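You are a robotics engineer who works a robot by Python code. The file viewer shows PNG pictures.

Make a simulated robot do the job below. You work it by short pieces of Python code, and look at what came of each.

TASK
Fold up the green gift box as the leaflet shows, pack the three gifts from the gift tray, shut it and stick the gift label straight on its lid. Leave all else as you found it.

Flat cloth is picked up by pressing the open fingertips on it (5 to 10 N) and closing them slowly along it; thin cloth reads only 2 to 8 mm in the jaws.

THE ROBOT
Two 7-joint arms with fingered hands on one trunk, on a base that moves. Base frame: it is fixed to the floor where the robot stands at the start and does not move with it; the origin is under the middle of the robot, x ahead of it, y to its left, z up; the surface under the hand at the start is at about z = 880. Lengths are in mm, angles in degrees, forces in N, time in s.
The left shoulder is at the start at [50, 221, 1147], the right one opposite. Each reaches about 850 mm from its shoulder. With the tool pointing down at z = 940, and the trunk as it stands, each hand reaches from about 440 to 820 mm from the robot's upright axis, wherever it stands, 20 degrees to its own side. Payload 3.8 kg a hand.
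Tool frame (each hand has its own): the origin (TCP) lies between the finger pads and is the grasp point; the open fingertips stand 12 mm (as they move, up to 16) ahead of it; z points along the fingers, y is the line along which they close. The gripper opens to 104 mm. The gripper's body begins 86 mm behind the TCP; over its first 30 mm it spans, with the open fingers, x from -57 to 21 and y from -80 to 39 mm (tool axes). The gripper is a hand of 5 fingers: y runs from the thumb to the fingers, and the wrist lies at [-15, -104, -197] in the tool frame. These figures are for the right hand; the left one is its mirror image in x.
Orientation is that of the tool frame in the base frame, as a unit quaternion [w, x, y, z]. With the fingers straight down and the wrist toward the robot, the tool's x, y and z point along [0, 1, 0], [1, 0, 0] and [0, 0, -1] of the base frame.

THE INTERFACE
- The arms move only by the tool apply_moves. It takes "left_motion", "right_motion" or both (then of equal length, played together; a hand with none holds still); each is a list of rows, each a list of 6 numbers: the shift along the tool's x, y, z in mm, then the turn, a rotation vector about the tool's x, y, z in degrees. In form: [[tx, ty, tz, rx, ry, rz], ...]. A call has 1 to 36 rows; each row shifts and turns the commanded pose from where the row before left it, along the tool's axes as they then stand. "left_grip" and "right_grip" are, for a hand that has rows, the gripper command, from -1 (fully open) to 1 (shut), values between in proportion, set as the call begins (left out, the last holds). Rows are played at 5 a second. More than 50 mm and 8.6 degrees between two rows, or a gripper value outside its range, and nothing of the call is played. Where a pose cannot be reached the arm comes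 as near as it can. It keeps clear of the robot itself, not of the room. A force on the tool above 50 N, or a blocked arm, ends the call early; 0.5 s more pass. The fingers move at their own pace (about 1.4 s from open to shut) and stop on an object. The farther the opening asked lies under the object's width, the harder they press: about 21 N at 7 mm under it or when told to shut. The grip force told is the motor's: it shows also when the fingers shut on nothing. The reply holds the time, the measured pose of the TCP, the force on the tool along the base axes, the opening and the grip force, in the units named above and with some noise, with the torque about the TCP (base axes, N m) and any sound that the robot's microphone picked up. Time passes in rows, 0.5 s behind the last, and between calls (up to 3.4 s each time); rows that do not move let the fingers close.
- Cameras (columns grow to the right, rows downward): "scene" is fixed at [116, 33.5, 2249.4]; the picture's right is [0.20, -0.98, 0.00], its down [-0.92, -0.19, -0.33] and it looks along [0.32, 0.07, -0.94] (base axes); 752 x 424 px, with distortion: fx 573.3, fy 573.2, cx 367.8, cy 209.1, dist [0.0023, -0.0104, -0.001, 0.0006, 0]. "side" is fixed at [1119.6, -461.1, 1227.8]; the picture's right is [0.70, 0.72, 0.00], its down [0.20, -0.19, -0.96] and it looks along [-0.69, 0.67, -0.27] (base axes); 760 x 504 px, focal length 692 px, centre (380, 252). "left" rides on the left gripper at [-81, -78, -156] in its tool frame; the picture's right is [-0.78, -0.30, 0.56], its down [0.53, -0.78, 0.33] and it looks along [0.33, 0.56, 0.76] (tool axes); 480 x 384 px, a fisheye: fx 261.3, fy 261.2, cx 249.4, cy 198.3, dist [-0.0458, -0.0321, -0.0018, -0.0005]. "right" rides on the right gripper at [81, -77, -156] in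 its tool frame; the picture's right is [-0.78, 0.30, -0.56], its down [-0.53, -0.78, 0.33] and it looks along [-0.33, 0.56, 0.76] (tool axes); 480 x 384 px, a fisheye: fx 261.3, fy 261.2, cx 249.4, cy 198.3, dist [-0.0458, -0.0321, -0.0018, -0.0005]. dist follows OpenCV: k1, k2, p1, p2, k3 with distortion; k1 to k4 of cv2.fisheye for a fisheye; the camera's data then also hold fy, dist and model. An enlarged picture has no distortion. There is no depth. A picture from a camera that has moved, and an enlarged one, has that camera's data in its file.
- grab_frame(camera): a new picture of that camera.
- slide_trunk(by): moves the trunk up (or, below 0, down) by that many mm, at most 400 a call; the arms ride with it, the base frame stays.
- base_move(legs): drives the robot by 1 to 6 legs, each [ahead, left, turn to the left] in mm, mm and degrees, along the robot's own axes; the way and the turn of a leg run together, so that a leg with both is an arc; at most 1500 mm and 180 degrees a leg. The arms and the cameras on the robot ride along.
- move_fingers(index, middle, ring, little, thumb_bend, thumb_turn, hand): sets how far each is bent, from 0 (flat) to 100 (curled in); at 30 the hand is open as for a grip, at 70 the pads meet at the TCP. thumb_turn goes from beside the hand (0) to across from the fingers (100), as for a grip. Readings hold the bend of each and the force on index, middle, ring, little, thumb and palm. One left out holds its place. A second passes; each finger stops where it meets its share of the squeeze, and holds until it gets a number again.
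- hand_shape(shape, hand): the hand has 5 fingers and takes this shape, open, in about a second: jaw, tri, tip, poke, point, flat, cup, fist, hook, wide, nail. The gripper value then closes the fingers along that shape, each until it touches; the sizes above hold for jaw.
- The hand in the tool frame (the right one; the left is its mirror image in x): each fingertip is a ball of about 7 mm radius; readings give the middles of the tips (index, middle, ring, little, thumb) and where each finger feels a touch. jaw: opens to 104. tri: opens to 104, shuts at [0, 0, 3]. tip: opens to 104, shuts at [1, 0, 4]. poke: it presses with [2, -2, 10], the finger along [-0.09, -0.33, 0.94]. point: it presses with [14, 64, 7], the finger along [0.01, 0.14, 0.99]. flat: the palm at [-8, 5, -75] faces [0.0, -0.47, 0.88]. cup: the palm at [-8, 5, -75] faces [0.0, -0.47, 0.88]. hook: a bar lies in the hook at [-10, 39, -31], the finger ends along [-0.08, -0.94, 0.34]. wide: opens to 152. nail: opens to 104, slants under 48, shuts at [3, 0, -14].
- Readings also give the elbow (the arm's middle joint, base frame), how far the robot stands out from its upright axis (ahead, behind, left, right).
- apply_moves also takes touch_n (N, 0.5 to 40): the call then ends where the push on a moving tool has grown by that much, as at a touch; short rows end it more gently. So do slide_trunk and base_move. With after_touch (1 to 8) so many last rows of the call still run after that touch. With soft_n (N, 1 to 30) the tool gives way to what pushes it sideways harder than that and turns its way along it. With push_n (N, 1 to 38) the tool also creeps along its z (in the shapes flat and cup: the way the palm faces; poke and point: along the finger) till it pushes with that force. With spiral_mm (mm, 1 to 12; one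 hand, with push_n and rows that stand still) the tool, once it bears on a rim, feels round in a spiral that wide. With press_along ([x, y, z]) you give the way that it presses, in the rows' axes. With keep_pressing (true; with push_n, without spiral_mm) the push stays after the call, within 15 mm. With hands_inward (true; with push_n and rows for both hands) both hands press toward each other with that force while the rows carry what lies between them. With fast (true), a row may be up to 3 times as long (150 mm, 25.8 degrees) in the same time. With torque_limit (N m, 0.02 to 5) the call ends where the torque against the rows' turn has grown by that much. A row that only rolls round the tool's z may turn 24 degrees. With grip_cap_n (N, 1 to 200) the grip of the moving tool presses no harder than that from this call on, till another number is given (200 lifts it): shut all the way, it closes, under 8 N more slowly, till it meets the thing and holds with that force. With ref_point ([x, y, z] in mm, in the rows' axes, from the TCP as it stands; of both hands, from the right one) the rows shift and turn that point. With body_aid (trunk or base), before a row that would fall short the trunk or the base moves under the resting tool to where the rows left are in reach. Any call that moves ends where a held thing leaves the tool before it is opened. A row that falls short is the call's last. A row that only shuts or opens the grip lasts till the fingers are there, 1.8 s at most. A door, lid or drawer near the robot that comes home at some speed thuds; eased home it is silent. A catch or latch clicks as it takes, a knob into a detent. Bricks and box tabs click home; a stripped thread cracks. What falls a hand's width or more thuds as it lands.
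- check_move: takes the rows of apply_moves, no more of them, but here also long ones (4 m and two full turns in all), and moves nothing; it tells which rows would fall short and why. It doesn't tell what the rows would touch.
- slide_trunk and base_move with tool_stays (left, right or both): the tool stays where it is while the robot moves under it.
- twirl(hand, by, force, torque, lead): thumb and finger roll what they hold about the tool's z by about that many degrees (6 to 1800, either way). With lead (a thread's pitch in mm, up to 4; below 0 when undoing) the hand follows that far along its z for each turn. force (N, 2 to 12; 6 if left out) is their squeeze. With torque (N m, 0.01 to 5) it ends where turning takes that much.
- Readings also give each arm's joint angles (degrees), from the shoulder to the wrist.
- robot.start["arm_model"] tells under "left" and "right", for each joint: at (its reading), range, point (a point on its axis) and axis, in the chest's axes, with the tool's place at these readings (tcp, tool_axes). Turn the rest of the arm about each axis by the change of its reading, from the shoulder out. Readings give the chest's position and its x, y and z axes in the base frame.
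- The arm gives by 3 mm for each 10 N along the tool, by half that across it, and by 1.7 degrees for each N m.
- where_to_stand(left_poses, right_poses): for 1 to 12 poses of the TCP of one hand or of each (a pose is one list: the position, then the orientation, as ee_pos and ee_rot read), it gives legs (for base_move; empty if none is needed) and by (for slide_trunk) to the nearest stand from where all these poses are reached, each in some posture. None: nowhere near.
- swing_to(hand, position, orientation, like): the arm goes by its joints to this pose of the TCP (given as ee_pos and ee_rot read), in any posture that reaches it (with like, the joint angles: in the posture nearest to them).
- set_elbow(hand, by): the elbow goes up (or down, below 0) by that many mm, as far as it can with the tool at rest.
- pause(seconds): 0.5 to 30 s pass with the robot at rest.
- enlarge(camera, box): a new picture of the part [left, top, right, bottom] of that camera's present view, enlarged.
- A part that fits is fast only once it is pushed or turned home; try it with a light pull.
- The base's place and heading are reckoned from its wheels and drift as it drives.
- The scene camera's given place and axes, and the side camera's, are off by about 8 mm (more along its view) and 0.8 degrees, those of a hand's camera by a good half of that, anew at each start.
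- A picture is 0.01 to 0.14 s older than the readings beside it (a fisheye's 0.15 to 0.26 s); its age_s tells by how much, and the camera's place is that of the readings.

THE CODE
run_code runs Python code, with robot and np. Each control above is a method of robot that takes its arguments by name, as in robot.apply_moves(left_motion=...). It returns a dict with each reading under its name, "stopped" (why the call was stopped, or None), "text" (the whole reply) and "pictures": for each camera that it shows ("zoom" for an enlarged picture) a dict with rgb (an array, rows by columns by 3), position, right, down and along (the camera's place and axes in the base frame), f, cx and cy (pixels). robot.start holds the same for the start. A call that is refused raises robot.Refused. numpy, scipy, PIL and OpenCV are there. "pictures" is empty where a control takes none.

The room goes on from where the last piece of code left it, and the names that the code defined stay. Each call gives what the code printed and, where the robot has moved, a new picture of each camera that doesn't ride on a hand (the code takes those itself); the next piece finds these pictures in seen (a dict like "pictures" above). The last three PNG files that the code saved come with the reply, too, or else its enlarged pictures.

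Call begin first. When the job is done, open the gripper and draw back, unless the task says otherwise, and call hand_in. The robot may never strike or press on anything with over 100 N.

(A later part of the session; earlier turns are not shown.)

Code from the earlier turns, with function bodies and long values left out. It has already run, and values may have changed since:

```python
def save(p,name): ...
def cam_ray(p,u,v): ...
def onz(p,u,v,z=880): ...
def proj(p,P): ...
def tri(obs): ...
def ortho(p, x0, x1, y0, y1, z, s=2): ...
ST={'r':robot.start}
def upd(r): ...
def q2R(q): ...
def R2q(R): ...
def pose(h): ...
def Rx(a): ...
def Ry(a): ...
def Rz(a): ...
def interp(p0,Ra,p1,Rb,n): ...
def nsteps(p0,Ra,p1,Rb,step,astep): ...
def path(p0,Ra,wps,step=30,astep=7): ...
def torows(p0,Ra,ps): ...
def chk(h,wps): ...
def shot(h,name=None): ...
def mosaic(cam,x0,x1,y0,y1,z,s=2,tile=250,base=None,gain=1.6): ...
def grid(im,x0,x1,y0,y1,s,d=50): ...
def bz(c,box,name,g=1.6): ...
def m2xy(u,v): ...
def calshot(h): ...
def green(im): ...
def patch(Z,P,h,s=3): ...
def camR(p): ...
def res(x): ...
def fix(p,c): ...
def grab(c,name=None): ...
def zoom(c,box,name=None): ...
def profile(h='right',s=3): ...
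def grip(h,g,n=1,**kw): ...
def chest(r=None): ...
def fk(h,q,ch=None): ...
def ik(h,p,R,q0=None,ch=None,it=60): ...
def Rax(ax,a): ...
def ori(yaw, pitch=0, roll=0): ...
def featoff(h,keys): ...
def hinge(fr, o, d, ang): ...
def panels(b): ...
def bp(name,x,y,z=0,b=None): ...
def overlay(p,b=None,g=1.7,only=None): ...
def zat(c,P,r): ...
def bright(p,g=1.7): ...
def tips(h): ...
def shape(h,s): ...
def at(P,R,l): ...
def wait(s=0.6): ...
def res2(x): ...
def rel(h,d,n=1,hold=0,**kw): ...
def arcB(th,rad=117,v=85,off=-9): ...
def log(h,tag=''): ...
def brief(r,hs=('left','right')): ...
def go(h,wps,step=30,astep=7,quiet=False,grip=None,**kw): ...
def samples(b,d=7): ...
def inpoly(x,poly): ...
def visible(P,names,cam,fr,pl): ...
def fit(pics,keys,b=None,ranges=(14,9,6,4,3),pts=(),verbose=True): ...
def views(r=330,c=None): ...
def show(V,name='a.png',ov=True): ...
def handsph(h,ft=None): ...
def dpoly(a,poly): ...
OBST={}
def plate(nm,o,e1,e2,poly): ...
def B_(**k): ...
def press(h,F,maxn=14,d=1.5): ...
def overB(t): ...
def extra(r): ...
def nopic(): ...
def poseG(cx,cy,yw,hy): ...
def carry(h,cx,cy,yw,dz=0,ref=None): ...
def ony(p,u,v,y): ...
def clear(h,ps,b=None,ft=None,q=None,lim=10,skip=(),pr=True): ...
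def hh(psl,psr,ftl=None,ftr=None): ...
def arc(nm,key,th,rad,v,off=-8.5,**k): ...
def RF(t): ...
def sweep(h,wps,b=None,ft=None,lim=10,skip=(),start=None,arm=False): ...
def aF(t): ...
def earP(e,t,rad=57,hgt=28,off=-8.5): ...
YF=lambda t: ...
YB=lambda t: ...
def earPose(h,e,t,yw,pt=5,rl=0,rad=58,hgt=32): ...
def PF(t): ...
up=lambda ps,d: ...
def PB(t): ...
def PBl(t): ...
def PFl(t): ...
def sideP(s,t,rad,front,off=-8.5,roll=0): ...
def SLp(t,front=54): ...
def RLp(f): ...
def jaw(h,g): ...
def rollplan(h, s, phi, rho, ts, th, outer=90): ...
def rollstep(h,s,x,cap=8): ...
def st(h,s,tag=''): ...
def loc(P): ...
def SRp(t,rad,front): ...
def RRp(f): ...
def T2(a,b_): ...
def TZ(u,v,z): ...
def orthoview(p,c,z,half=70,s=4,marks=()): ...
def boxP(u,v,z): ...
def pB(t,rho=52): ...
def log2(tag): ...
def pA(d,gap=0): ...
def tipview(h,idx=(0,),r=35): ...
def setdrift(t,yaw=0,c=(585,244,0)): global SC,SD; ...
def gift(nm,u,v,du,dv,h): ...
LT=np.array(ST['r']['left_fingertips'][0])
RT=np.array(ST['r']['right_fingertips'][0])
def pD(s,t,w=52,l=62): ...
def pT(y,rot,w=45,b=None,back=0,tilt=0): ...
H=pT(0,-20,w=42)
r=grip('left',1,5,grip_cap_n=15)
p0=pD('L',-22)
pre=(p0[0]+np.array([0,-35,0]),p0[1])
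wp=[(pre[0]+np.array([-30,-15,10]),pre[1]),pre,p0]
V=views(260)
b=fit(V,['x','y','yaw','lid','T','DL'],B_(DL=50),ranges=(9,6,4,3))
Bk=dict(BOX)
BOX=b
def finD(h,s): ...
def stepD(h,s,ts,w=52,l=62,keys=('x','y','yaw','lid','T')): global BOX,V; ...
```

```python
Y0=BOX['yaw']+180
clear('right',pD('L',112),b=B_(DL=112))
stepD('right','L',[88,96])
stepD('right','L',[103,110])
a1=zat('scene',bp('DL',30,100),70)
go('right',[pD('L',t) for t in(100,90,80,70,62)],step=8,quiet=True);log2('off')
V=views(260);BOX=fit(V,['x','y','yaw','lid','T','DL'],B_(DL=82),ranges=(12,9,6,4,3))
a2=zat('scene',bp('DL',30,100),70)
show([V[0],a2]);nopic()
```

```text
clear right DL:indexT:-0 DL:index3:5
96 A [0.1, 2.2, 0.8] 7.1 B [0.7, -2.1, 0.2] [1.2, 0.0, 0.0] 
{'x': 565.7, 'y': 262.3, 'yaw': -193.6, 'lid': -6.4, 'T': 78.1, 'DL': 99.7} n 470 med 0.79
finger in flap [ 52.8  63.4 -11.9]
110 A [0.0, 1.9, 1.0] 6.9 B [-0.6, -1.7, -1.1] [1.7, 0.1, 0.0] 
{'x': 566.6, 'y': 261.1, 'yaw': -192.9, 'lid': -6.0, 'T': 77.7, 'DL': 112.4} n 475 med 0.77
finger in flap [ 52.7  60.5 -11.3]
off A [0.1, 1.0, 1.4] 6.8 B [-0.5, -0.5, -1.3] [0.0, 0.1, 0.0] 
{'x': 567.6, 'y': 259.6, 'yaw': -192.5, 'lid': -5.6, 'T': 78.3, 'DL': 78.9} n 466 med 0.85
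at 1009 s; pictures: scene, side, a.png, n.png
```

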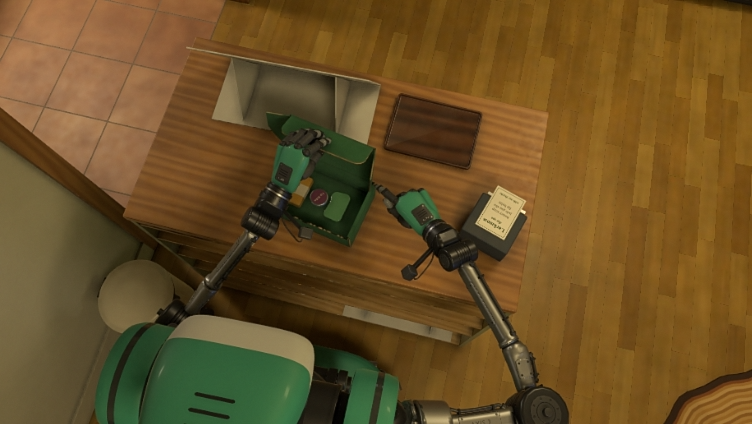

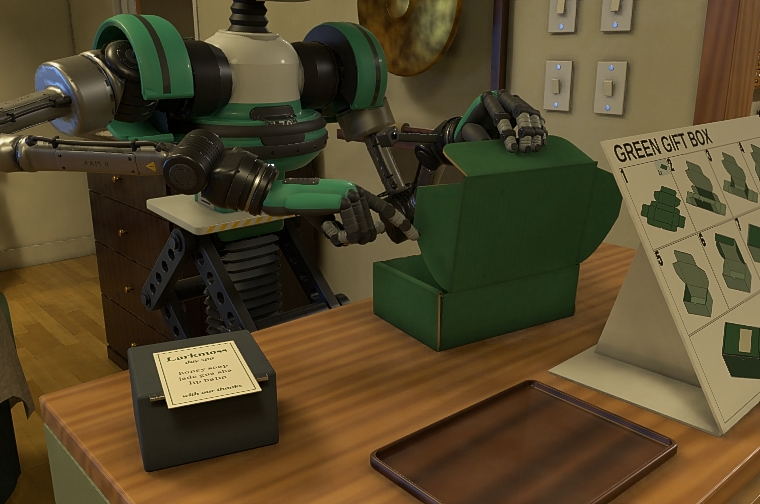

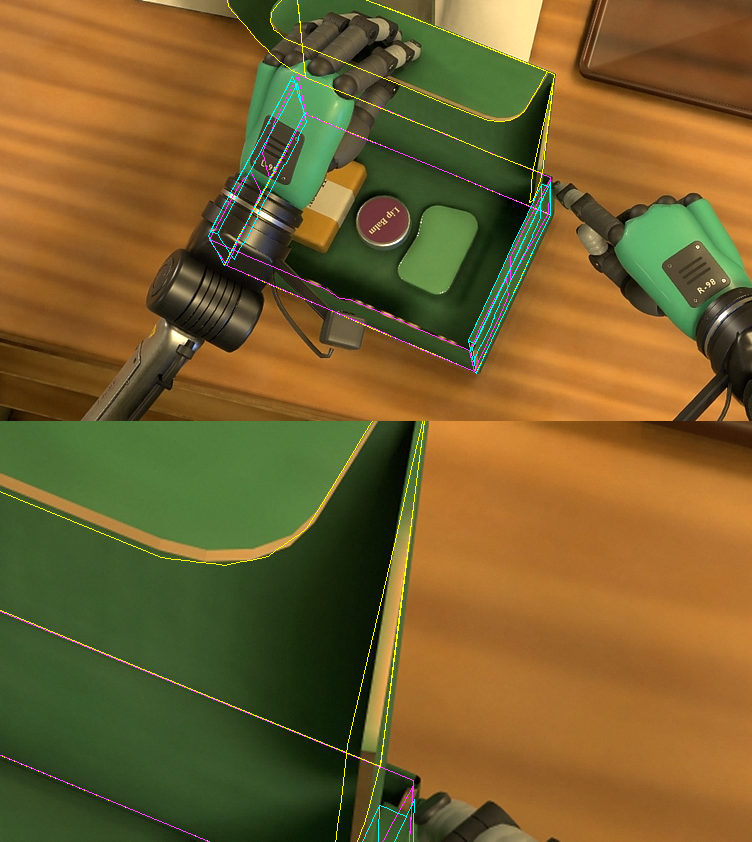

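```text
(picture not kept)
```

```python
p,R=pose('right')
go('right',[(p+np.array([-10,-50,10]),R)],quiet=True)
grip('left',0.0,5,grip_cap_n=200)
p,R=pose('left')
go('left',[(p-R[:,2]*50,R)],quiet=True)
pl=grab('left');V=views(260)
BOX=fit([pl]+V,['x','y','yaw','B','lid','T','DL','DR'],B_(lid=-2,T=70),ranges=(12,9,6,4,3));Y0=BOX['yaw']+180
show([pl]+V);nopic()
for y in(0,-20):
  for rot in(10,20,35):
    H2=pT(y,rot,w=42);q,e1,e2,el=ik('right',*H2);print(y,rot,np.round(H2[0]),np.round(q),round(e1,1),round(e2,1),np.round(el))
for t in(-22,0,50,105):
    q,e1,e2,el=ik('left',*pD('R',t));print(t,np.round(pD('R',t)[0]),np.round(q),round(e1,1),round(e2,1),np.round(el));clear('left',pD('R',t),B_(DR=max(t,0)),ft=np.array(ST['r']['right_fingertips'])*[-1,1,1],q=q,lim=25)
```

```text
{'x': 569.7, 'y': 258.4, 'yaw': -192.4, 'B': 90.0, 'lid': -6.7, 'T': 65.3, 'DL': 75.6, 'DR': 0.1} n 654 med 1.08
0 10 [ 624.  246. 1120.] [ 42.   9. -50. 112. -43. -71.  61.] 0.0 0.0 [270.  -7. 964.]
0 20 [ 624.  246. 1120.] [ 38.  13. -45. 116. -38. -60.  64.] 0.0 0.0 [254. -28. 955.]
0 35 [ 624.  246. 1120.] [ 30.  13. -35. 117. -26. -40.  60.] 0.0 0.0 [221. -34. 935.]
-20 10 [ 620.  227. 1120.] [ 40.  12. -48. 115. -42. -70.  60.] 0.0 0.0 [261. -20. 959.]
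-20 20 [ 620.  227. 1120.] [ 36.  15. -43. 119. -36. -59.  62.] 0.0 0.0 [244. -40. 950.]
-20 35 [ 620.  227. 1120.] [ 28.  15. -32. 120. -23. -39.  58.] 0.0 0.0 [210. -44. 931.]
-22 [721. 434. 977.] [  89.   29. -102.   26.   -6.   84.   77.] 48.0 4.0 [ 350.  574. 1150.]
  clear left DR:index2:13 DR:index1:14
0 [704. 444. 980.] [  86.   18. -100.    3.   -7.   98.   76.] 40.4 1.6 [ 365.  520. 1136.]
  clear left DR:index2:-3 DR:index3:-3
50 [647. 446. 989.] [ 88.  51. -92.  62. -21.  62.  91.] 0.0 0.0 [ 287.  668. 1159.]
  clear left DR:indexT:0 DR:index3:2
105 [610. 407. 995.] [ 54.  52. -41.  88. 112. -57. -53.] 0.0 0.0 [ 242.  679. 1075.]
  clear left DR:indexT:-0 DR:index3:5
at 1013 s; pictures: scene, side, a.png, n.png
```

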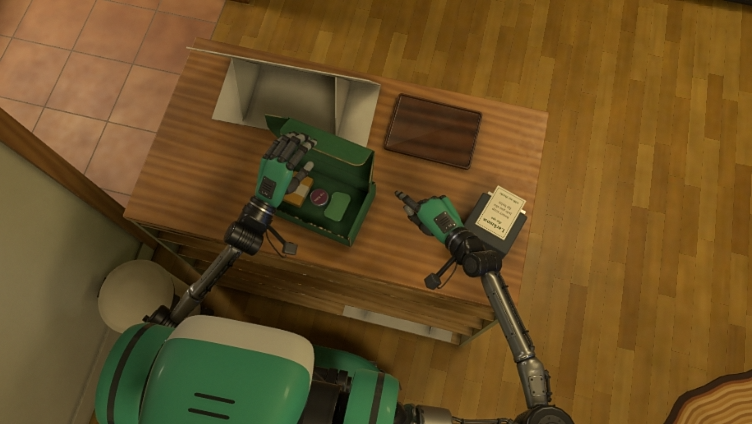

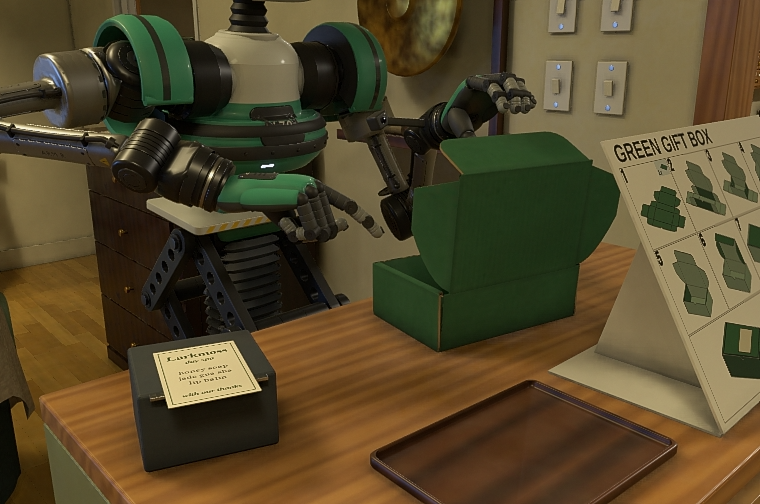

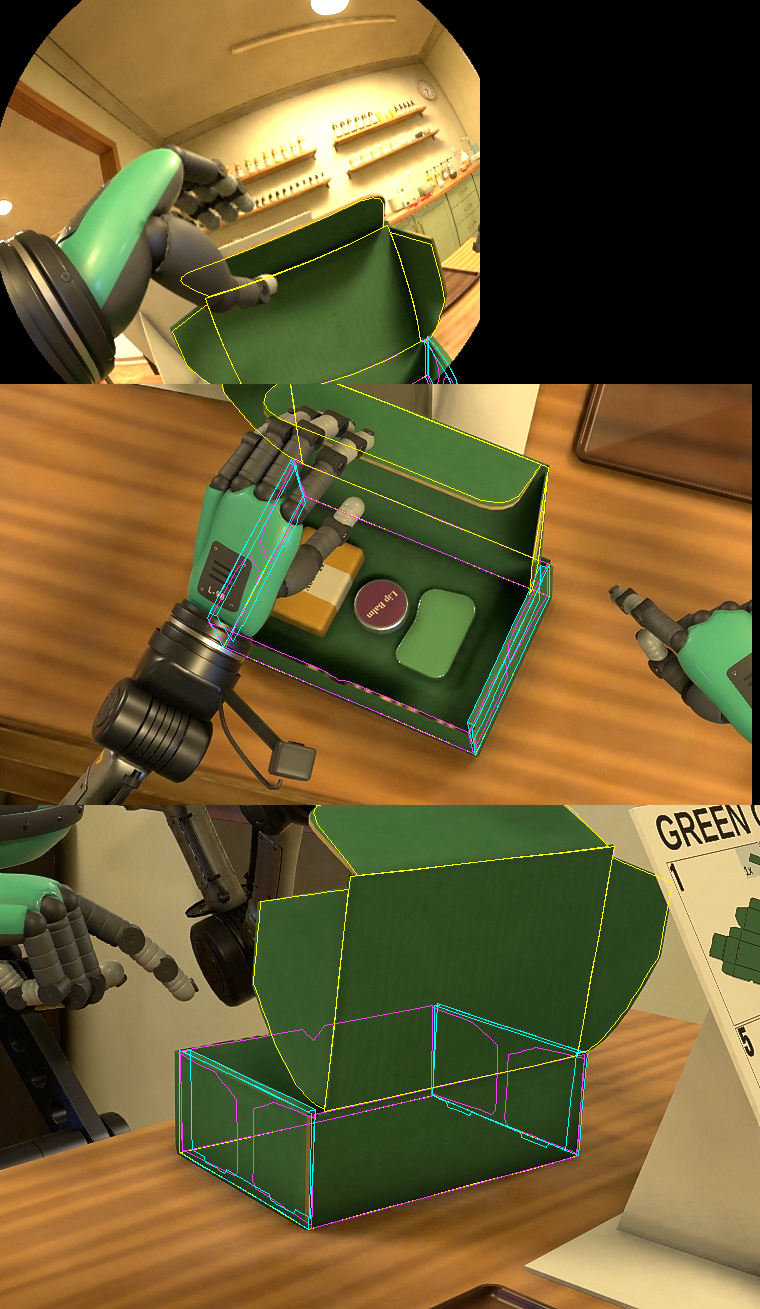

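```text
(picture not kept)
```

```python
cp,cR=chest();print(cp,ST['r'].get('stands out'))
qs=np.array([66,36,-43,48,124,-73,-81.])
for dx,dy in((50,0),(70,0),(70,30)):
    ch=(cp+np.array([dx,dy,0]),cR);print(dx,dy)
    for t in(-22,0,50,105):
        q,e1,e2,el=ik('left',*pD('R',t),q0=qs,ch=ch);print('  ',t,np.round(q),round(e1,1),round(e2,1),np.round(el))
    for bk in(0,50):
        q,e1,e2,el=ik('right',*pT(0,30,w=42,back=bk),q0=[30,13,-35,117,-26,-40,60],ch=ch);print('   R',np.round(q),round(e1,1),round(e2,1),np.round(el))
print(ST['r']['left_joint angles'],ST['r']['right_joint angles'])
```

```text
[  41.8  238.6 1190.8] [580.0, 363.0, 357.0, 577.0]
50 0
   -22 [ 76.  21. -27.  20. 104. -98. -95.] 10.6 0.4 [ 402.  552. 1117.]
   0 [ 74.  24. -29.  24. 107. -99. -94.] 0.0 0.0 [ 395.  564. 1110.]
   50 [ 44.  44. -21.  80. 111. -76. -66.] 0.0 0.0 [ 289.  655. 1034.]
   105 [ 39.  56. -28. 102. 107. -57. -48.] 0.0 0.0 [ 251.  695. 1057.]
   R [ 28.  16. -41. 127. -34. -52.  62.] 0.0 0.0 [257. -45. 930.]
   R [ 24.  18. -40. 137. -31. -57.  57.] 0.0 0.0 [243. -54. 925.]
70 0
   -22 [ 70.  25. -29.  31. 109. -96. -90.] 0.0 0.0 [ 407.  571. 1094.]
   0 [ 65.  30. -29.  42. 113. -95. -86.] 0.0 0.0 [ 388.  594. 1076.]
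   50 [ 39.  47. -19.  85. 112. -74. -64.] 0.0 0.0 [ 291.  665. 1030.]
   105 [ 35.  60. -26. 106. 109. -54. -47.] 0.0 0.0 [ 254.  706. 1064.]
   R [ 25.  16. -42. 131. -35. -53.  61.] 0.0 0.0 [265. -45. 924.]
   R [ 22.  18. -41. 141. -33. -59.  56.] 0.0 0.0 [250. -53. 920.]
70 30
   -22 [ 67.  25. -29.  38. 109. -93. -87.] 0.0 0.0 [ 403.  598. 1080.]
   0 [ 62.  29. -29.  47. 112. -92. -83.] 0.0 0.0 [ 386.  619. 1065.]
   50 [ 40.  46. -21.  88. 110. -71. -61.] 0.0 0.0 [ 295.  690. 1027.]
   105 [ 40.  59. -33. 108. 106. -51. -43.] 0.0 0.0 [ 266.  731. 1066.]
   R [ 22.  20. -37. 134. -31. -51.  60.] 0.0 0.0 [251. -36. 924.]
   R [ 19.  22. -35. 143. -28. -56.  56.] 5.2 0.6 [236. -47. 922.]
[20.8, 16.9, -27.0, 127.5, -16.4, -32.9, 42.2] [44.7, 82.9, -47.0, 116.0, 117.6, -24.2, -39.9]
at 1013 s; pictures: none, as the robot has not moved
```

```python
def pS(b,d=0): return (bp('base',28,-111.5,60+d,b),ori(b['yaw']+180-90,0))
Hs=pS(BOX);b2=B_(yaw=-182,x=572,y=242)
for k in('soap','balm','gua'): OBST.pop(k,None)
wp=[(np.array([545,380,1125.]),ori(-45,45)),pS(BOX,95),pS(BOX,40)]
sweep('left',wp+[Hs],ft=jaw('left',0.2),arm=True,lim=25);chk('left',wp+[Hs,pS(b2)])
clear('right',pose('right'),b2,lim=60);nopic()
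```

```text
sweep left {'T': (10.0, 'palm', 33), 'SR': (16.0, 'thumbT', 43), 'MR': (16.0, 'thumbT', 43), 'FR': (17.0, 'thumbT', 43), 'RR': (17.0, 'indexT', 43), 'BR': (21.0, 'ringT', 45)}
every row is in reach
left fingertips at the last pose, as now bent (base frame): [[542.0, 321.0, 938.0], [559.0, 320.0, 938.0], [575.0, 319.0, 942.0], [591.0, 317.0, 954.0], [551.0, 388.0, 939.0]]
  clear right DL:indexT:46 DL:index3:52
at 1013 s; pictures: scene, side, n.png
```

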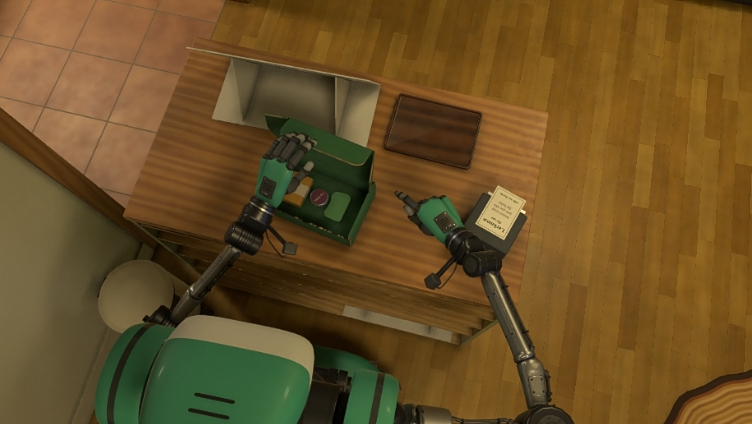

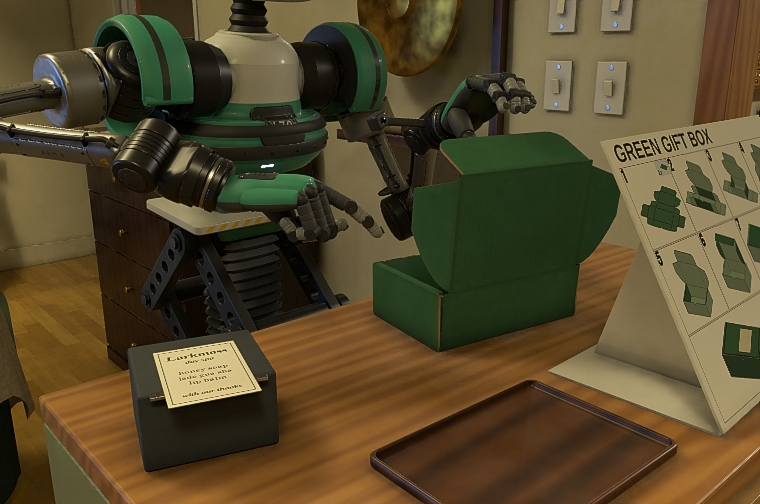

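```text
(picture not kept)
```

```python
w1=pS(BOX,85);w1=(w1[0]+np.array([-20,25,0]),w1[1])
wp=[(np.array([545,390,1125.]),ori(-45,45)),w1,pS(BOX,35)]
s=sweep('left',wp+[Hs],ft=jaw('left',0.2),arm=True,lim=25)
if min(v[0] for v in s.values())>11:
    go('left',wp,grip=0.2);r=go('left',[Hs],step=12,touch_n=4)
    if not r['stopped']:
        grip('left',0.65,3);r=grip('left',1,5);brief(r,('left',))
        go('left',[pS(b2)],step=5,astep=1.5)
        grip('left',0.3,4);rel('left',[0,0,40],3)
V=views(260);BOX=fit(V,['x','y','yaw','lid','T','DL','DR'],b2,ranges=(12,9,6,4,3));Y0=BOX['yaw']+180
show(V);nopic()
```

```text
sweep left {'T': (16.0, 'ringT', 0), 'MR': (16.0, 'thumbT', 44), 'RR': (17.0, 'indexT', 44), 'SR': (16.0, 'thumbT', 44), 'FR': (17.0, 'thumbT', 45), 'BR': (21.0, 'ringT', 47)}
left pos [569.3 373.1 977.2] F [0.5, -0.4, -0.4] open 41.7 ff [0.1, 0.0, 0.0, 0.0, 0.1, 0.0] J [ 76  38 -61  76 105 -88 -67]
left pos [564.8 372.6 940.4] F [-0.2, 0.3, -0.4] open 41.7 ff [0.0, 0.0, 0.0, 0.0, 0.0, 0.0] J [ 72  39 -61  77 104 -85 -70]
left pos [564.8 372.9 940.1] F [-0.4, -0.2, 0.2] open 5.9 ff [9.4, 4.7, 2.1, 0.9, 17.3, 0.0] J [ 72  39 -61  77 104 -85 -70]
left pos [549.3 355.2 942. ] F [-0.3, -0.1, -0.5] open 5.1 ff [9.7, 4.8, 2.6, 1.0, 17.9, 0.1] J [ 69  43 -61  88 100 -77 -54]
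{'x': 580.3, 'y': 246.3, 'yaw': -178.7, 'lid': -6.1, 'T': 73.3, 'DL': 75.4, 'DR': 0.0} n 609 med 0.69
at 1029 s; pictures: scene, side, a.png, n.png
```

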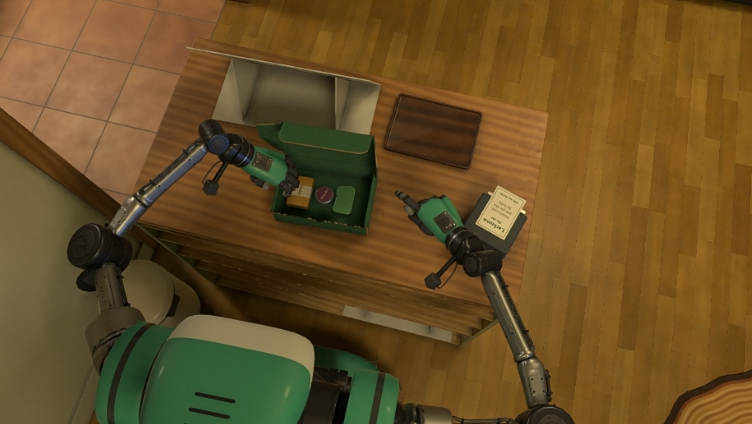

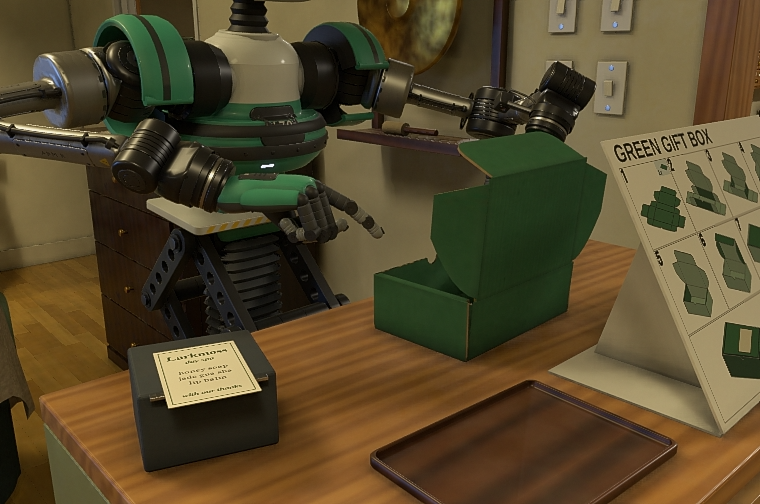

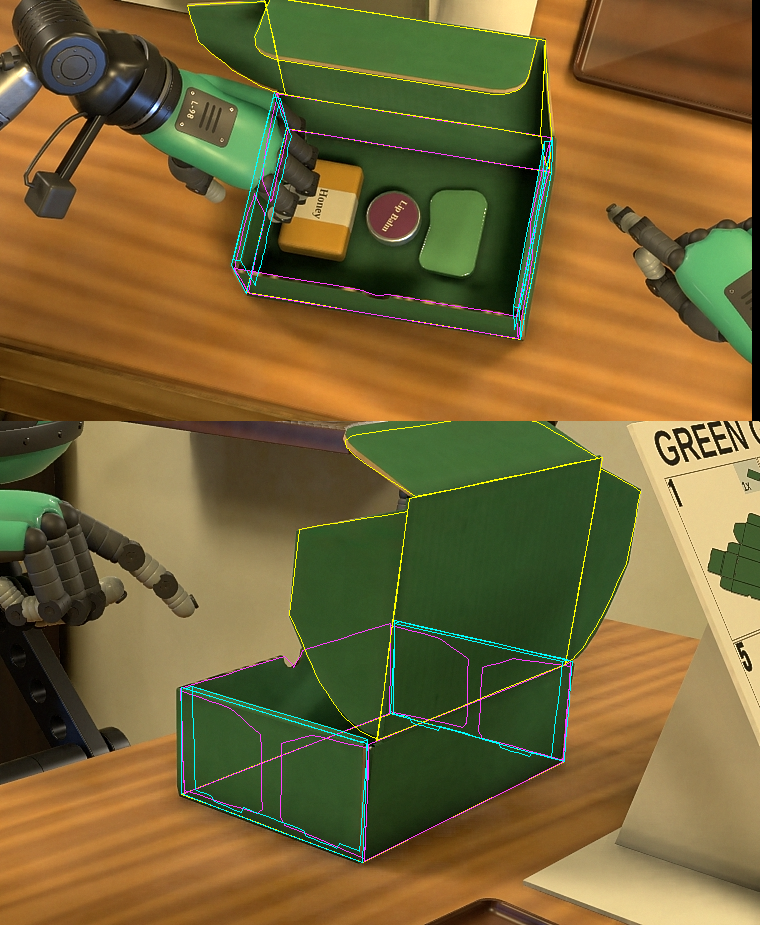

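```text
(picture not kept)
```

```python
p,R=pose('left')
go('left',[(p+np.array([-10,30,35]),R),(np.array([560,490,1030.]),ori(-65,25))],quiet=True);shape('left','point')
Hp=pT(45,25,w=42,back=50);H=pT(45,25,w=42)
wp=[(np.array([545,100,1100.]),ori(35,55)),(np.array([555,200,1140.]),Hp[1]),Hp]
sweep('right',wp,ft=jaw('right',-1),arm=True,lim=25);chk('right',wp+[H])
p0=pD('R',-22);pre=(p0[0]+np.array([0,35,0]),p0[1])
wl=[(pre[0]+np.array([-30,15,10]),pre[1]),pre,p0]
sweep('left',wl,arm=True,lim=15);chk('left',wl+[pD('R',t) for t in(0,40,80,108)])
clear('right',pose('right'),ft=jaw('right',-1),lim=40);nopic()
```

```text
sweep right {}
every row is in reach
right fingertips at the last pose, as now bent (base frame): [[649.0, 304.0, 1175.0], [584.0, 257.0, 1126.0], [584.0, 241.0, 1123.0], [586.0, 228.0, 1122.0], [613.0, 295.0, 1155.0]]
  sweep left {'DR': (12.0, 'index2', 22)}
every row is in reach
left fingertips at the last pose, as now bent (base frame): [[609.0, 340.0, 1025.0], [573.0, 425.0, 1038.0], [582.0, 437.0, 1043.0], [590.0, 446.0, 1047.0], [580.0, 370.0, 1032.0]]
  clear right
at 1032 s; pictures: scene, side, n.png
```

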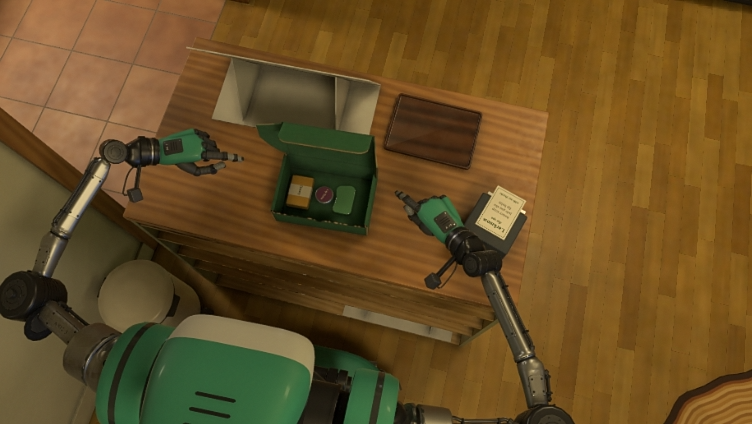

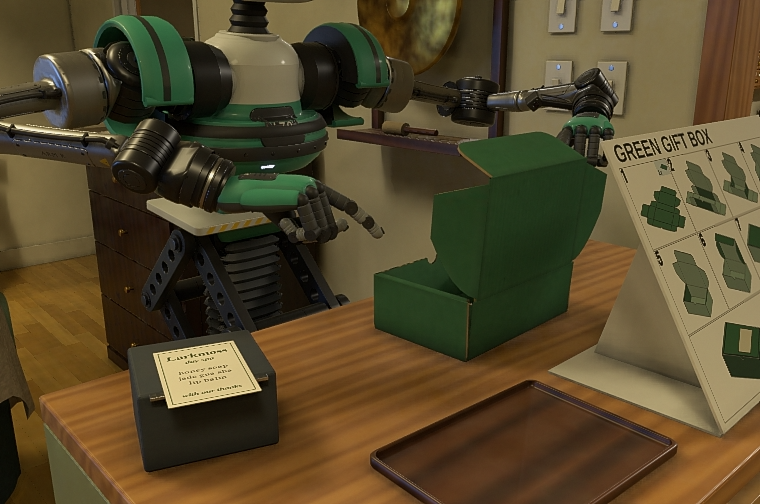

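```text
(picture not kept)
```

```python
shape('right','jaw')
go('right',wp,grip=0.0)
pr=grab('right');pl=grab('left');V=views(260)
BOX=fit([pr,pl]+V,['x','y','yaw','B','lid','T','DL','DR'],ranges=(9,6,4,3));Y0=BOX['yaw']+180
H=pT(45,25,w=42)
go('right',[H],step=15)
grip('right',0.7,3);r=grip('right',1,5);brief(r,('right',))
show([pr,pl]);nopic()
```

```text
right pos [ 589.2  268.7 1129.7] F [0.3, -0.3, 0.2] open 51.2 ff [0.1, 0.1, 0.0, 0.1, 0.0, 0.1] J [ 24  12 -34 121 -27 -31  50]
{'x': 580.4, 'y': 245.3, 'yaw': -178.4, 'B': 89.2, 'lid': -4.8, 'T': 69.3, 'DL': 75.8, 'DR': -0.7} n 1126 med 0.74
right pos [ 632.2  291.8 1119. ] F [0.2, -0.1, -0.1] open 51.2 ff [0.0, 0.1, 0.1, 0.1, 0.0, 0.0] J [ 34  12 -39 111 -28 -33  59]
right pos [ 632.   292.3 1119.2] F [1.3, 1.0, 2.5] open 0.1 ff [11.2, 4.5, 3.5, 3.8, 21.2, 0.0] J [ 35  12 -40 111 -28 -33  59]
at 1043 s; pictures: scene, side, a.png, n.png
```

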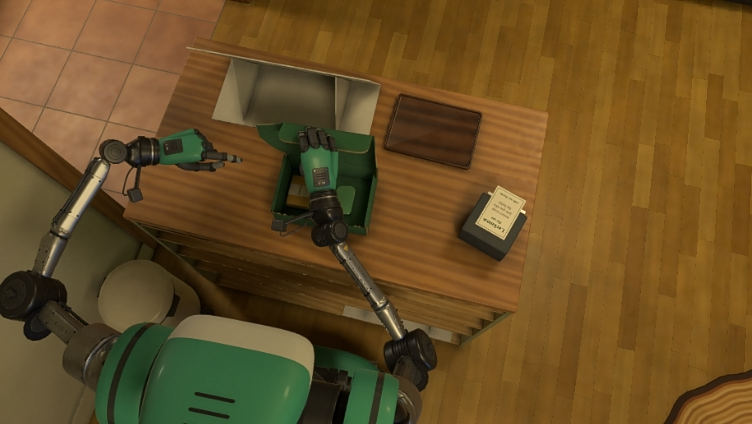

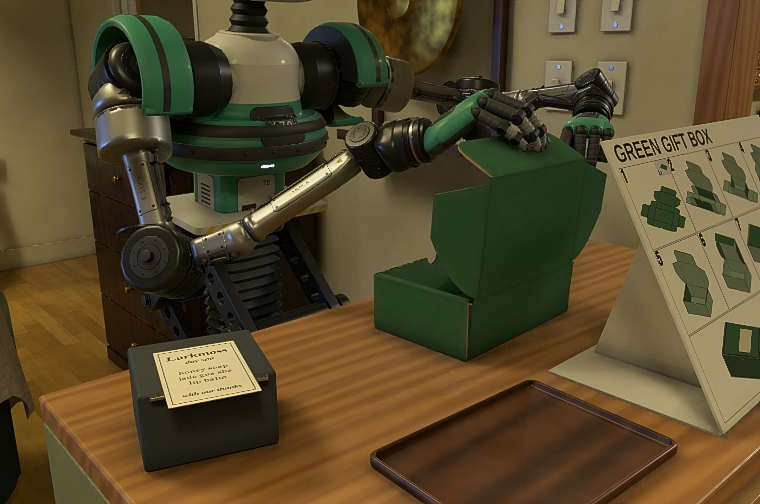

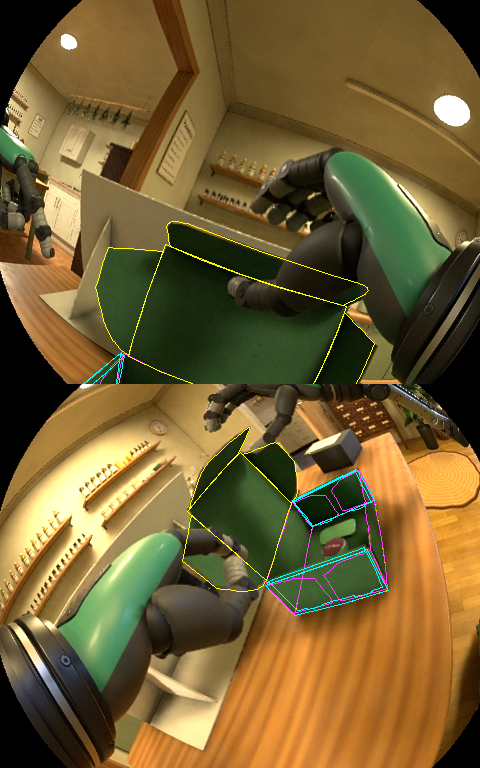

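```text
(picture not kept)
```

```python
def stepD(h,s,ts,w=52,l=62,keys=('x','y','yaw','lid','T')):
    global BOX,V
    go(h,[pD(s,t,w,l) for t in ts],step=8,quiet=True);log2(ts[-1])
    V=views(260)+[grab('right')];BOX=fit(V,list(keys)+['D'+s],B_(**{'D'+s:ts[-1]-5}),ranges=(12,9,6,4,3));print('finger in flap',finD(h,s))
p0=pD('R',-22);pre=(p0[0]+np.array([0,35,0]),p0[1])
wl=[(pre[0]+np.array([-30,15,10]),pre[1]),pre,p0]
print([hh(pD('R',t),pose('right')) for t in(0,60,108)])
go('left',wl)
stepD('left','R',[-10,0,10,20,30])
stepD('left','R',[40,50])
stepD('left','R',[60,70])
show(V);nopic()
```

```text
['indexT/thumbT:136', 'indexT/thumb2:114', 'index2/thumb1:82']
left pos [684.1 451.  977. ] F [0.8, 0.3, 0.0] open 95.8 ff [0.1, 0.0, 0.1, 0.0, 0.0, 0.1] J [ 69  34 -45  40 125 -78 -85]
30 A [3.0, 0.8, 0.0] 2.0 B [-0.6, -0.7, 1.6] [10.1, 4.1, 2.9] 
{'x': 577.8, 'y': 244.5, 'yaw': -177.7, 'lid': -5.8, 'T': 71.5, 'DR': 24.9} n 670 med 0.82
finger in flap [ 50.1 -63.4  -6.2]
50 A [2.0, 1.3, 1.3] 2.4 B [-1.8, -1.2, 2.3] [10.3, 3.5, 3.0] 
{'x': 576.4, 'y': 243.6, 'yaw': -176.8, 'lid': -6.5, 'T': 71.8, 'DR': 43.9} n 697 med 0.77
finger in flap [ 50.  -61.1  -6.1]
70 A [-0.1, 1.4, -0.6] 2.0 B [0.9, -1.1, 2.1] [10.0, 3.2, 2.8] 
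{'x': 576.0, 'y': 243.3, 'yaw': -176.7, 'lid': -6.9, 'T': 72.4, 'DR': 68.4} n 691 med 0.76
finger in flap [ 52.7 -62.9  -6.9]
at 1051 s; pictures: scene, side, a.png, n.png
```

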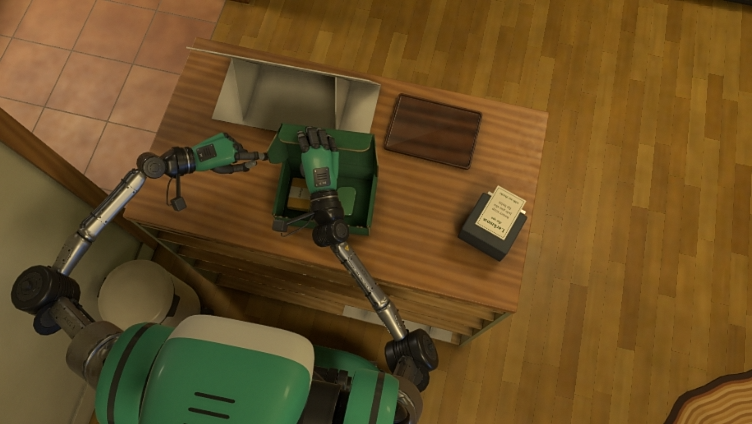

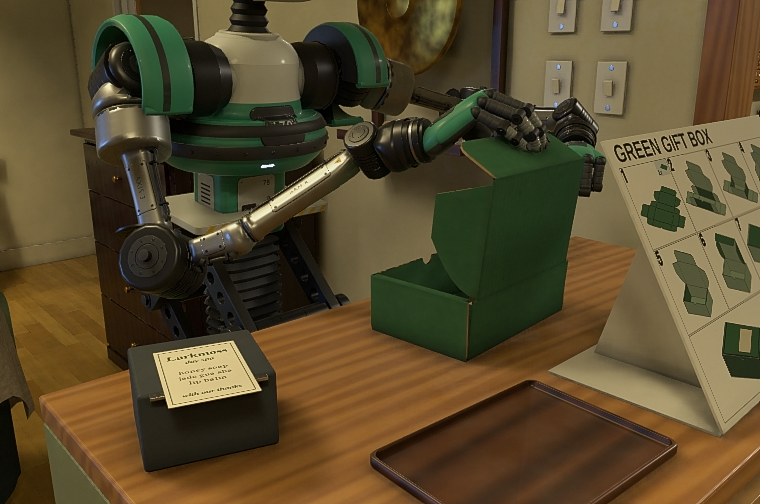

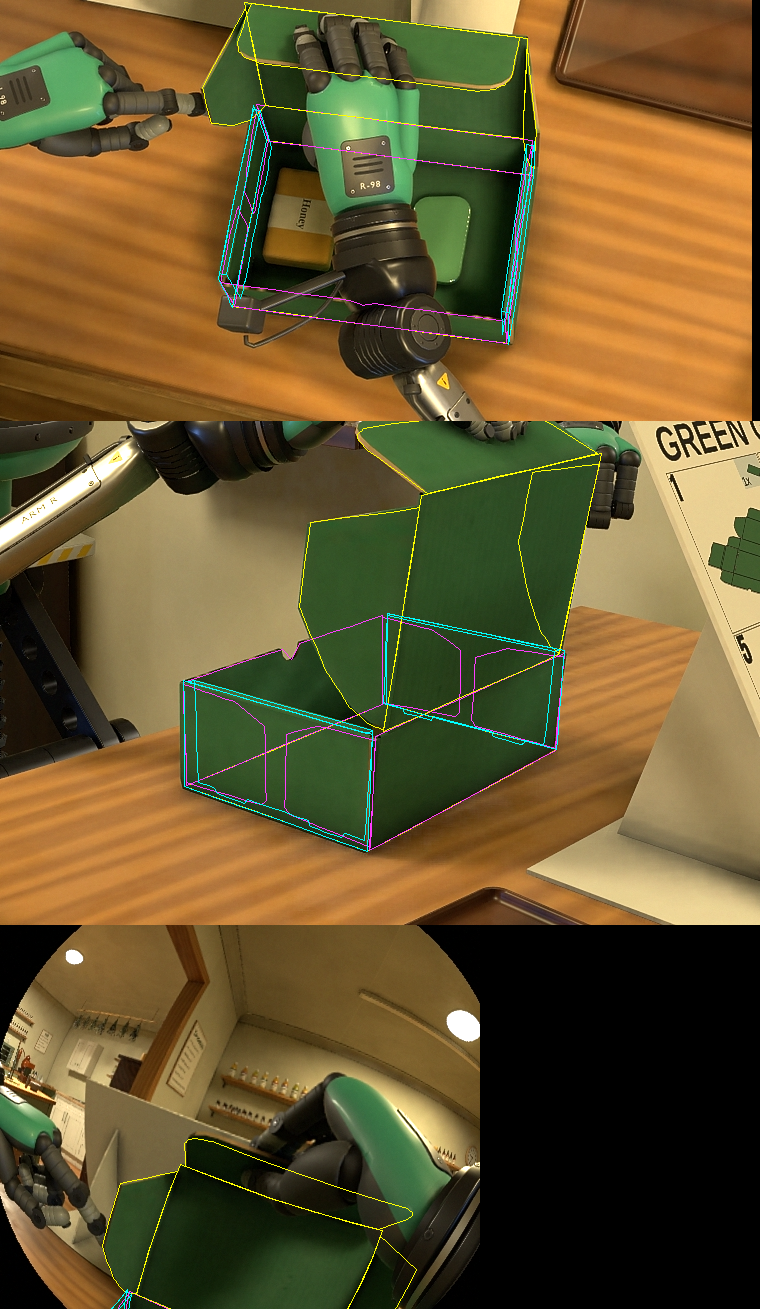

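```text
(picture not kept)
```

```python
stepD('left','R',[80,90,97])
stepD('left','R',[103,109])
go('left',[pD('R',t) for t in(100,90,80,70,60)],step=8,quiet=True);log2('off')
rel('left',[0,30,0],2)
grip('right',0.0,5)
p,R=pose('right');go('right',[(p-R[:,2]*55,R)],quiet=True)
V=views(260)+[grab('right'),grab('left')];BOX=fit(V,['x','y','yaw','B','lid','T','DL','DR'],B_(DR=75),ranges=(12,9,6,4,3));Y0=BOX['yaw']+180
show(V[:3]);nopic()
```

```text
97 A [-0.2, 2.2, 0.0] 1.3 B [0.4, -0.9, 2.1] [9.7, 3.1, 2.7] 
{'x': 575.9, 'y': 243.2, 'yaw': -176.7, 'lid': -6.8, 'T': 72.1, 'DR': 105.1} n 670 med 0.89
finger in flap [ 52.7 -62.  -15.8]
109 A [-0.7, 1.4, 0.6] 1.5 B [0.2, -1.8, 1.8] [9.2, 2.3, 3.0] 
{'x': 576.5, 'y': 243.8, 'yaw': -177.7, 'lid': -6.3, 'T': 72.2, 'DR': 112.6} n 681 med 0.9
finger in flap [ 52.  -62.6 -13.1]
off A [-0.3, 0.0, -0.5] 0.0 B [0.5, -1.4, 2.0] [9.1, 2.3, 3.0] 
{'x': 577.5, 'y': 244.1, 'yaw': -177.8, 'B': 89.5, 'lid': -6.1, 'T': 69.1, 'DL': 75.3, 'DR': 73.6} n 1193 med 0.93
at 1062 s; pictures: scene, side, a.png, n.png
```

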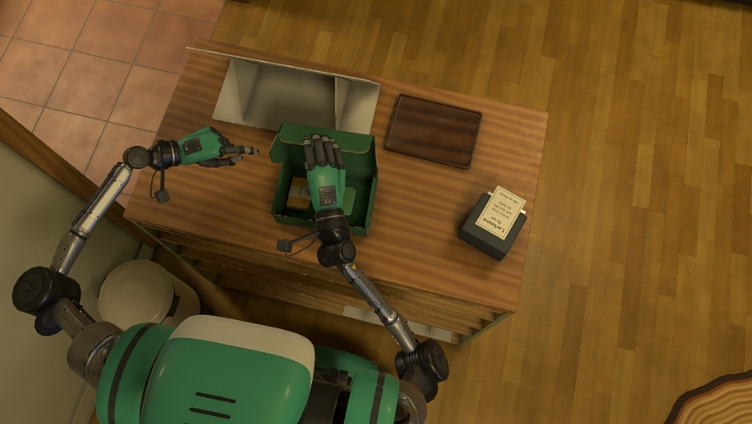

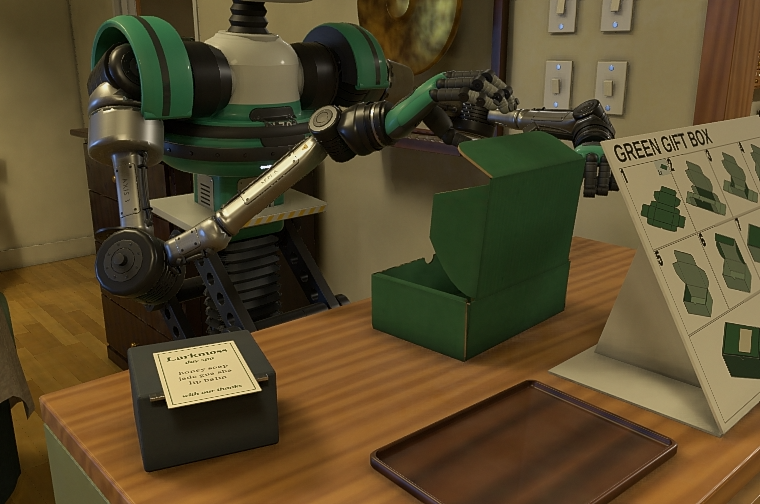

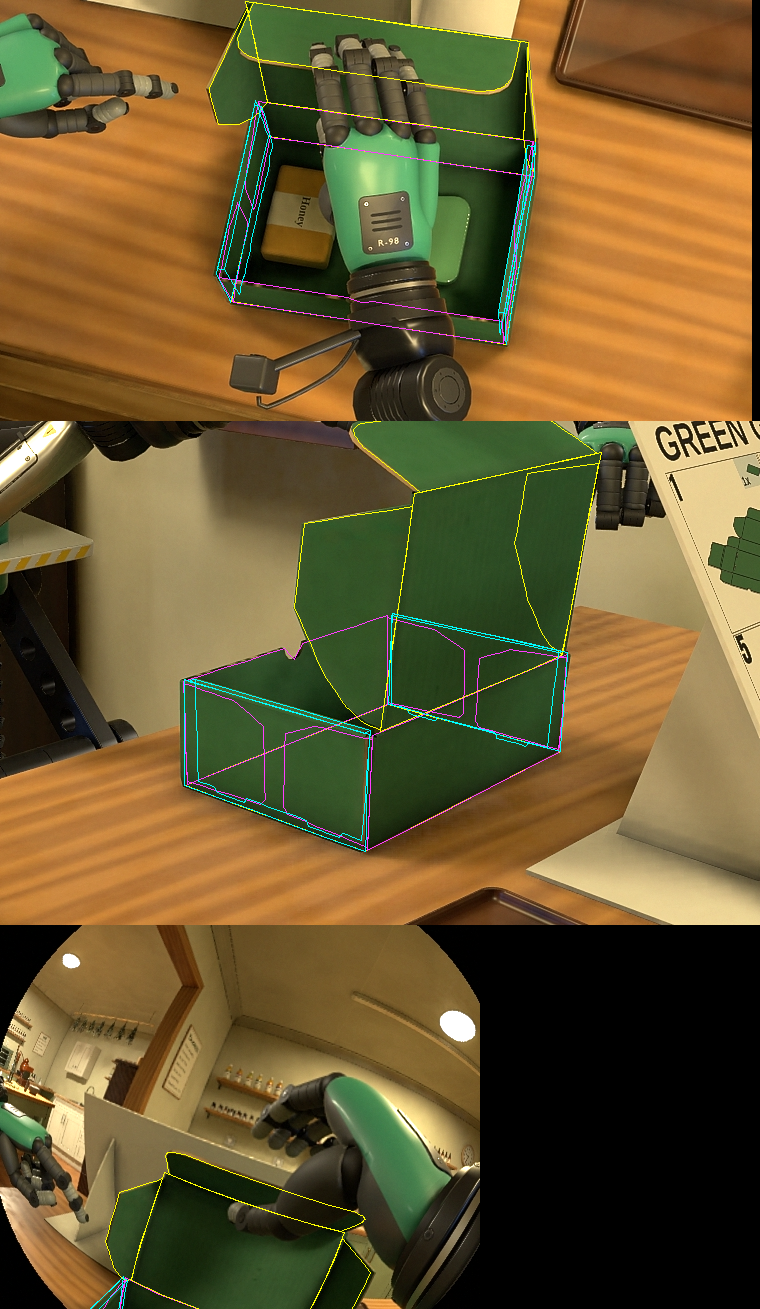

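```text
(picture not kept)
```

```python
PT_R=np.array(ST['r']['left_fingertips'])*[-1,1,1];PT_L=np.array(ST['r']['left_fingertips']);print(PT_R)
def pF(s,phi,t,w=42,l=105,yw=20,pt=12,b=None):
    sg=1 if s=='L' else -1;T=RT if s=='L' else LT;b=dict(b or BOX);b.update({'lid':phi+90-b['B'],'D'+s:t})
    return at(bp('D'+s,w,sg*l,-8.3,b),ori(b['yaw']+180+sg*yw,pt),T),b
cp,cR=chest()
for dx in(-40,-80):
  ch=(cp+np.array([dx,0,0]),cR)
  for s,h,ft in(('L','right',PT_R),('R','left',PT_L)):
    q=np.array([50,40,-45,100,110,-50,-20.])
    for phi,t in((-6,70),(-6,103),(25,103),(52,100)):
        ps,b=pF(s,phi,t);q,e1,e2,el=ik(h,*ps,q0=q,ch=ch);print(dx,h,phi,t,np.round(ps[0]),np.round(q),round(e1,1),np.round(el),clear(h,ps,b,ft,lim=12,pr=False))
print(hh(pF('R',30,103)[0],pF('L',30,103)[0],PT_L,PT_R))
```

```text
[[ 14.   61.7  -0.7]
 [ -9.8  -6.4 -58.3]
 [-25.   -9.7 -62.9]
 [-36.8 -10.  -67.2]
 [ 18.2  31.4 -27.4]]
-40 right -6 70 [ 581.   83. 1050.] [ 75.  54. -59. 108.  60. -63.  29.] 0.0 [ 224. -204. 1132.] ['DL:index2:-1', 'DL:indexT:-1']
-40 right -6 103 [ 574.  106. 1050.] [ 77.  52. -62. 109.  58. -64.  33.] 0.0 [ 233. -197. 1135.] ['DL:indexT:0', 'DL:index3:3']
-40 right 25 103 [ 522.  104. 1019.] [ 72.  60. -63. 122.  53. -62.  41.] 0.0 [ 199. -222. 1130.] ['T:index1:6', 'T:index2:10', 'DL:indexT:0', 'DL:index3:2']
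-40 right 52 100 [496. 101. 972.] [ 64.  64. -64. 127.  45. -58.  45.] 0.0 [ 176. -232. 1117.] ['T:thumb1:5', 'T:index1:7', 'DL:indexT:0', 'DL:index3:1']
-40 left -6 70 [ 569.  406. 1050.] [ 74.  57. -59. 112.  57. -65.  36.] 0.0 [ 216.  691. 1134.] ['DR:index2:-0', 'DR:indexT:-0']
-40 left -6 103 [ 564.  382. 1051.] [ 77.  55. -62. 113.  55. -66.  40.] 0.0 [ 227.  684. 1138.] ['DR:indexT:0', 'DR:index3:3']
-40 left 25 103 [ 512.  380. 1019.] [ 73.  62. -64. 125.  50. -65.  48.] 0.0 [ 196.  705. 1134.] ['T:index1:6', 'T:index2:10', 'DR:indexT:0', 'DR:index3:2']
-40 left 52 100 [486. 381. 973.] [ 65.  65. -65. 130.  41. -61.  52.] 0.0 [ 175.  714. 1121.] ['T:thumb1:5', 'T:index1:7', 'DR:indexT:0', 'DR:index3:1']
-80 right -6 70 [ 581.   83. 1050.] [ 77.  48. -60.  97.  61. -61.  24.] 0.0 [ 206. -184. 1132.] ['DL:index2:-1', 'DL:indexT:-1']
-80 right -6 103 [ 574.  106. 1050.] [ 79.  47. -62.  99.  59. -62.  28.] 0.0 [ 213. -177. 1134.] ['DL:indexT:0', 'DL:index3:3']
-80 right 25 103 [ 522.  104. 1019.] [ 73.  55. -63. 112.  54. -61.  36.] 0.0 [ 181. -205. 1125.] ['T:index1:6', 'T:index2:10', 'DL:indexT:0', 'DL:index3:2']
-80 right 52 100 [496. 101. 972.] [ 66.  59. -64. 118.  48. -57.  40.] 0.0 [ 158. -217. 1110.] ['T:thumb1:5', 'T:index1:7', 'DL:indexT:0', 'DL:index3:1']
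-80 left -6 70 [ 569.  406. 1050.] [ 77.  51. -60. 102.  57. -63.  31.] 0.0 [ 198.  672. 1133.] ['DR:index2:-0', 'DR:indexT:-0']
-80 left -6 103 [ 564.  382. 1051.] [ 79.  49. -63. 103.  55. -64.  35.] 0.0 [ 207.  665. 1137.] ['DR:indexT:0', 'DR:index3:3']
-80 left 25 103 [ 512.  380. 1019.] [ 74.  57. -64. 116.  51. -63.  43.] 0.0 [ 177.  689. 1129.] ['T:index1:6', 'T:index2:10', 'DR:indexT:0', 'DR:index3:2']
-80 left 52 100 [486. 381. 973.] [ 66.  60. -65. 122.  43. -60.  48.] 0.0 [ 156.  700. 1114.] ['T:thumb1:5', 'T:index1:7', 'DR:indexT:0', 'DR:index3:1']
cam/cam:154
at 1062 s; pictures: none, as the robot has not moved
```

```python
def goB(L,Rr,quiet=False,**kw):
    a=torows(*pose('left'),L);b=torows(*pose('right'),Rr)
    r=upd(robot.apply_moves(left_motion=a,right_motion=b,**kw))
    if not quiet or r['stopped']: brief(r)
    else: extra(r)
    return r
r=upd(robot.base_move(legs=[[-60,0,0]]));print(r['robot x, y, heading'],r['stopped'])
YW=26
pr0=pF('L',-6,75,yw=YW)[0];pr0=(pr0[0]+np.array([0,-30,0]),pr0[1])
pl0=pF('R',-6,74,yw=YW)[0];pl0=(pl0[0]+np.array([0,30,0]),pl0[1])
wr=[(np.array([520,60,1125.]),ori(28,40)),pr0];wl=[pl0]
s1=sweep('right',wr,arm=True,lim=25);s2=sweep('left',wl,arm=True,lim=25);clear('right',pr0,ft=PT_R,lim=30);clear('right',pr0,lim=30)
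chk('right',wr);chk('left',wl);nopic()
```

```text
[-17.7, 237.5, 0.2] None
  sweep right {}
  sweep left {}
  clear right DL:indexT:28 DL:index3:29
  clear right 
every row is in reach
right fingertips at the last pose, as now bent (base frame): [[607.0, 71.0, 1055.0], [615.0, 55.0, 1055.0], [623.0, 41.0, 1058.0], [630.0, 28.0, 1071.0], [552.0, 35.0, 1041.0]]
every row is in reach
left fingertips at the last pose, as now bent (base frame): [[619.0, 399.0, 1065.0], [556.0, 453.0, 1107.0], [558.0, 469.0, 1111.0], [562.0, 480.0, 1115.0], [585.0, 410.0, 1085.0]]
at 1064 s; pictures: scene, side, n.png
```

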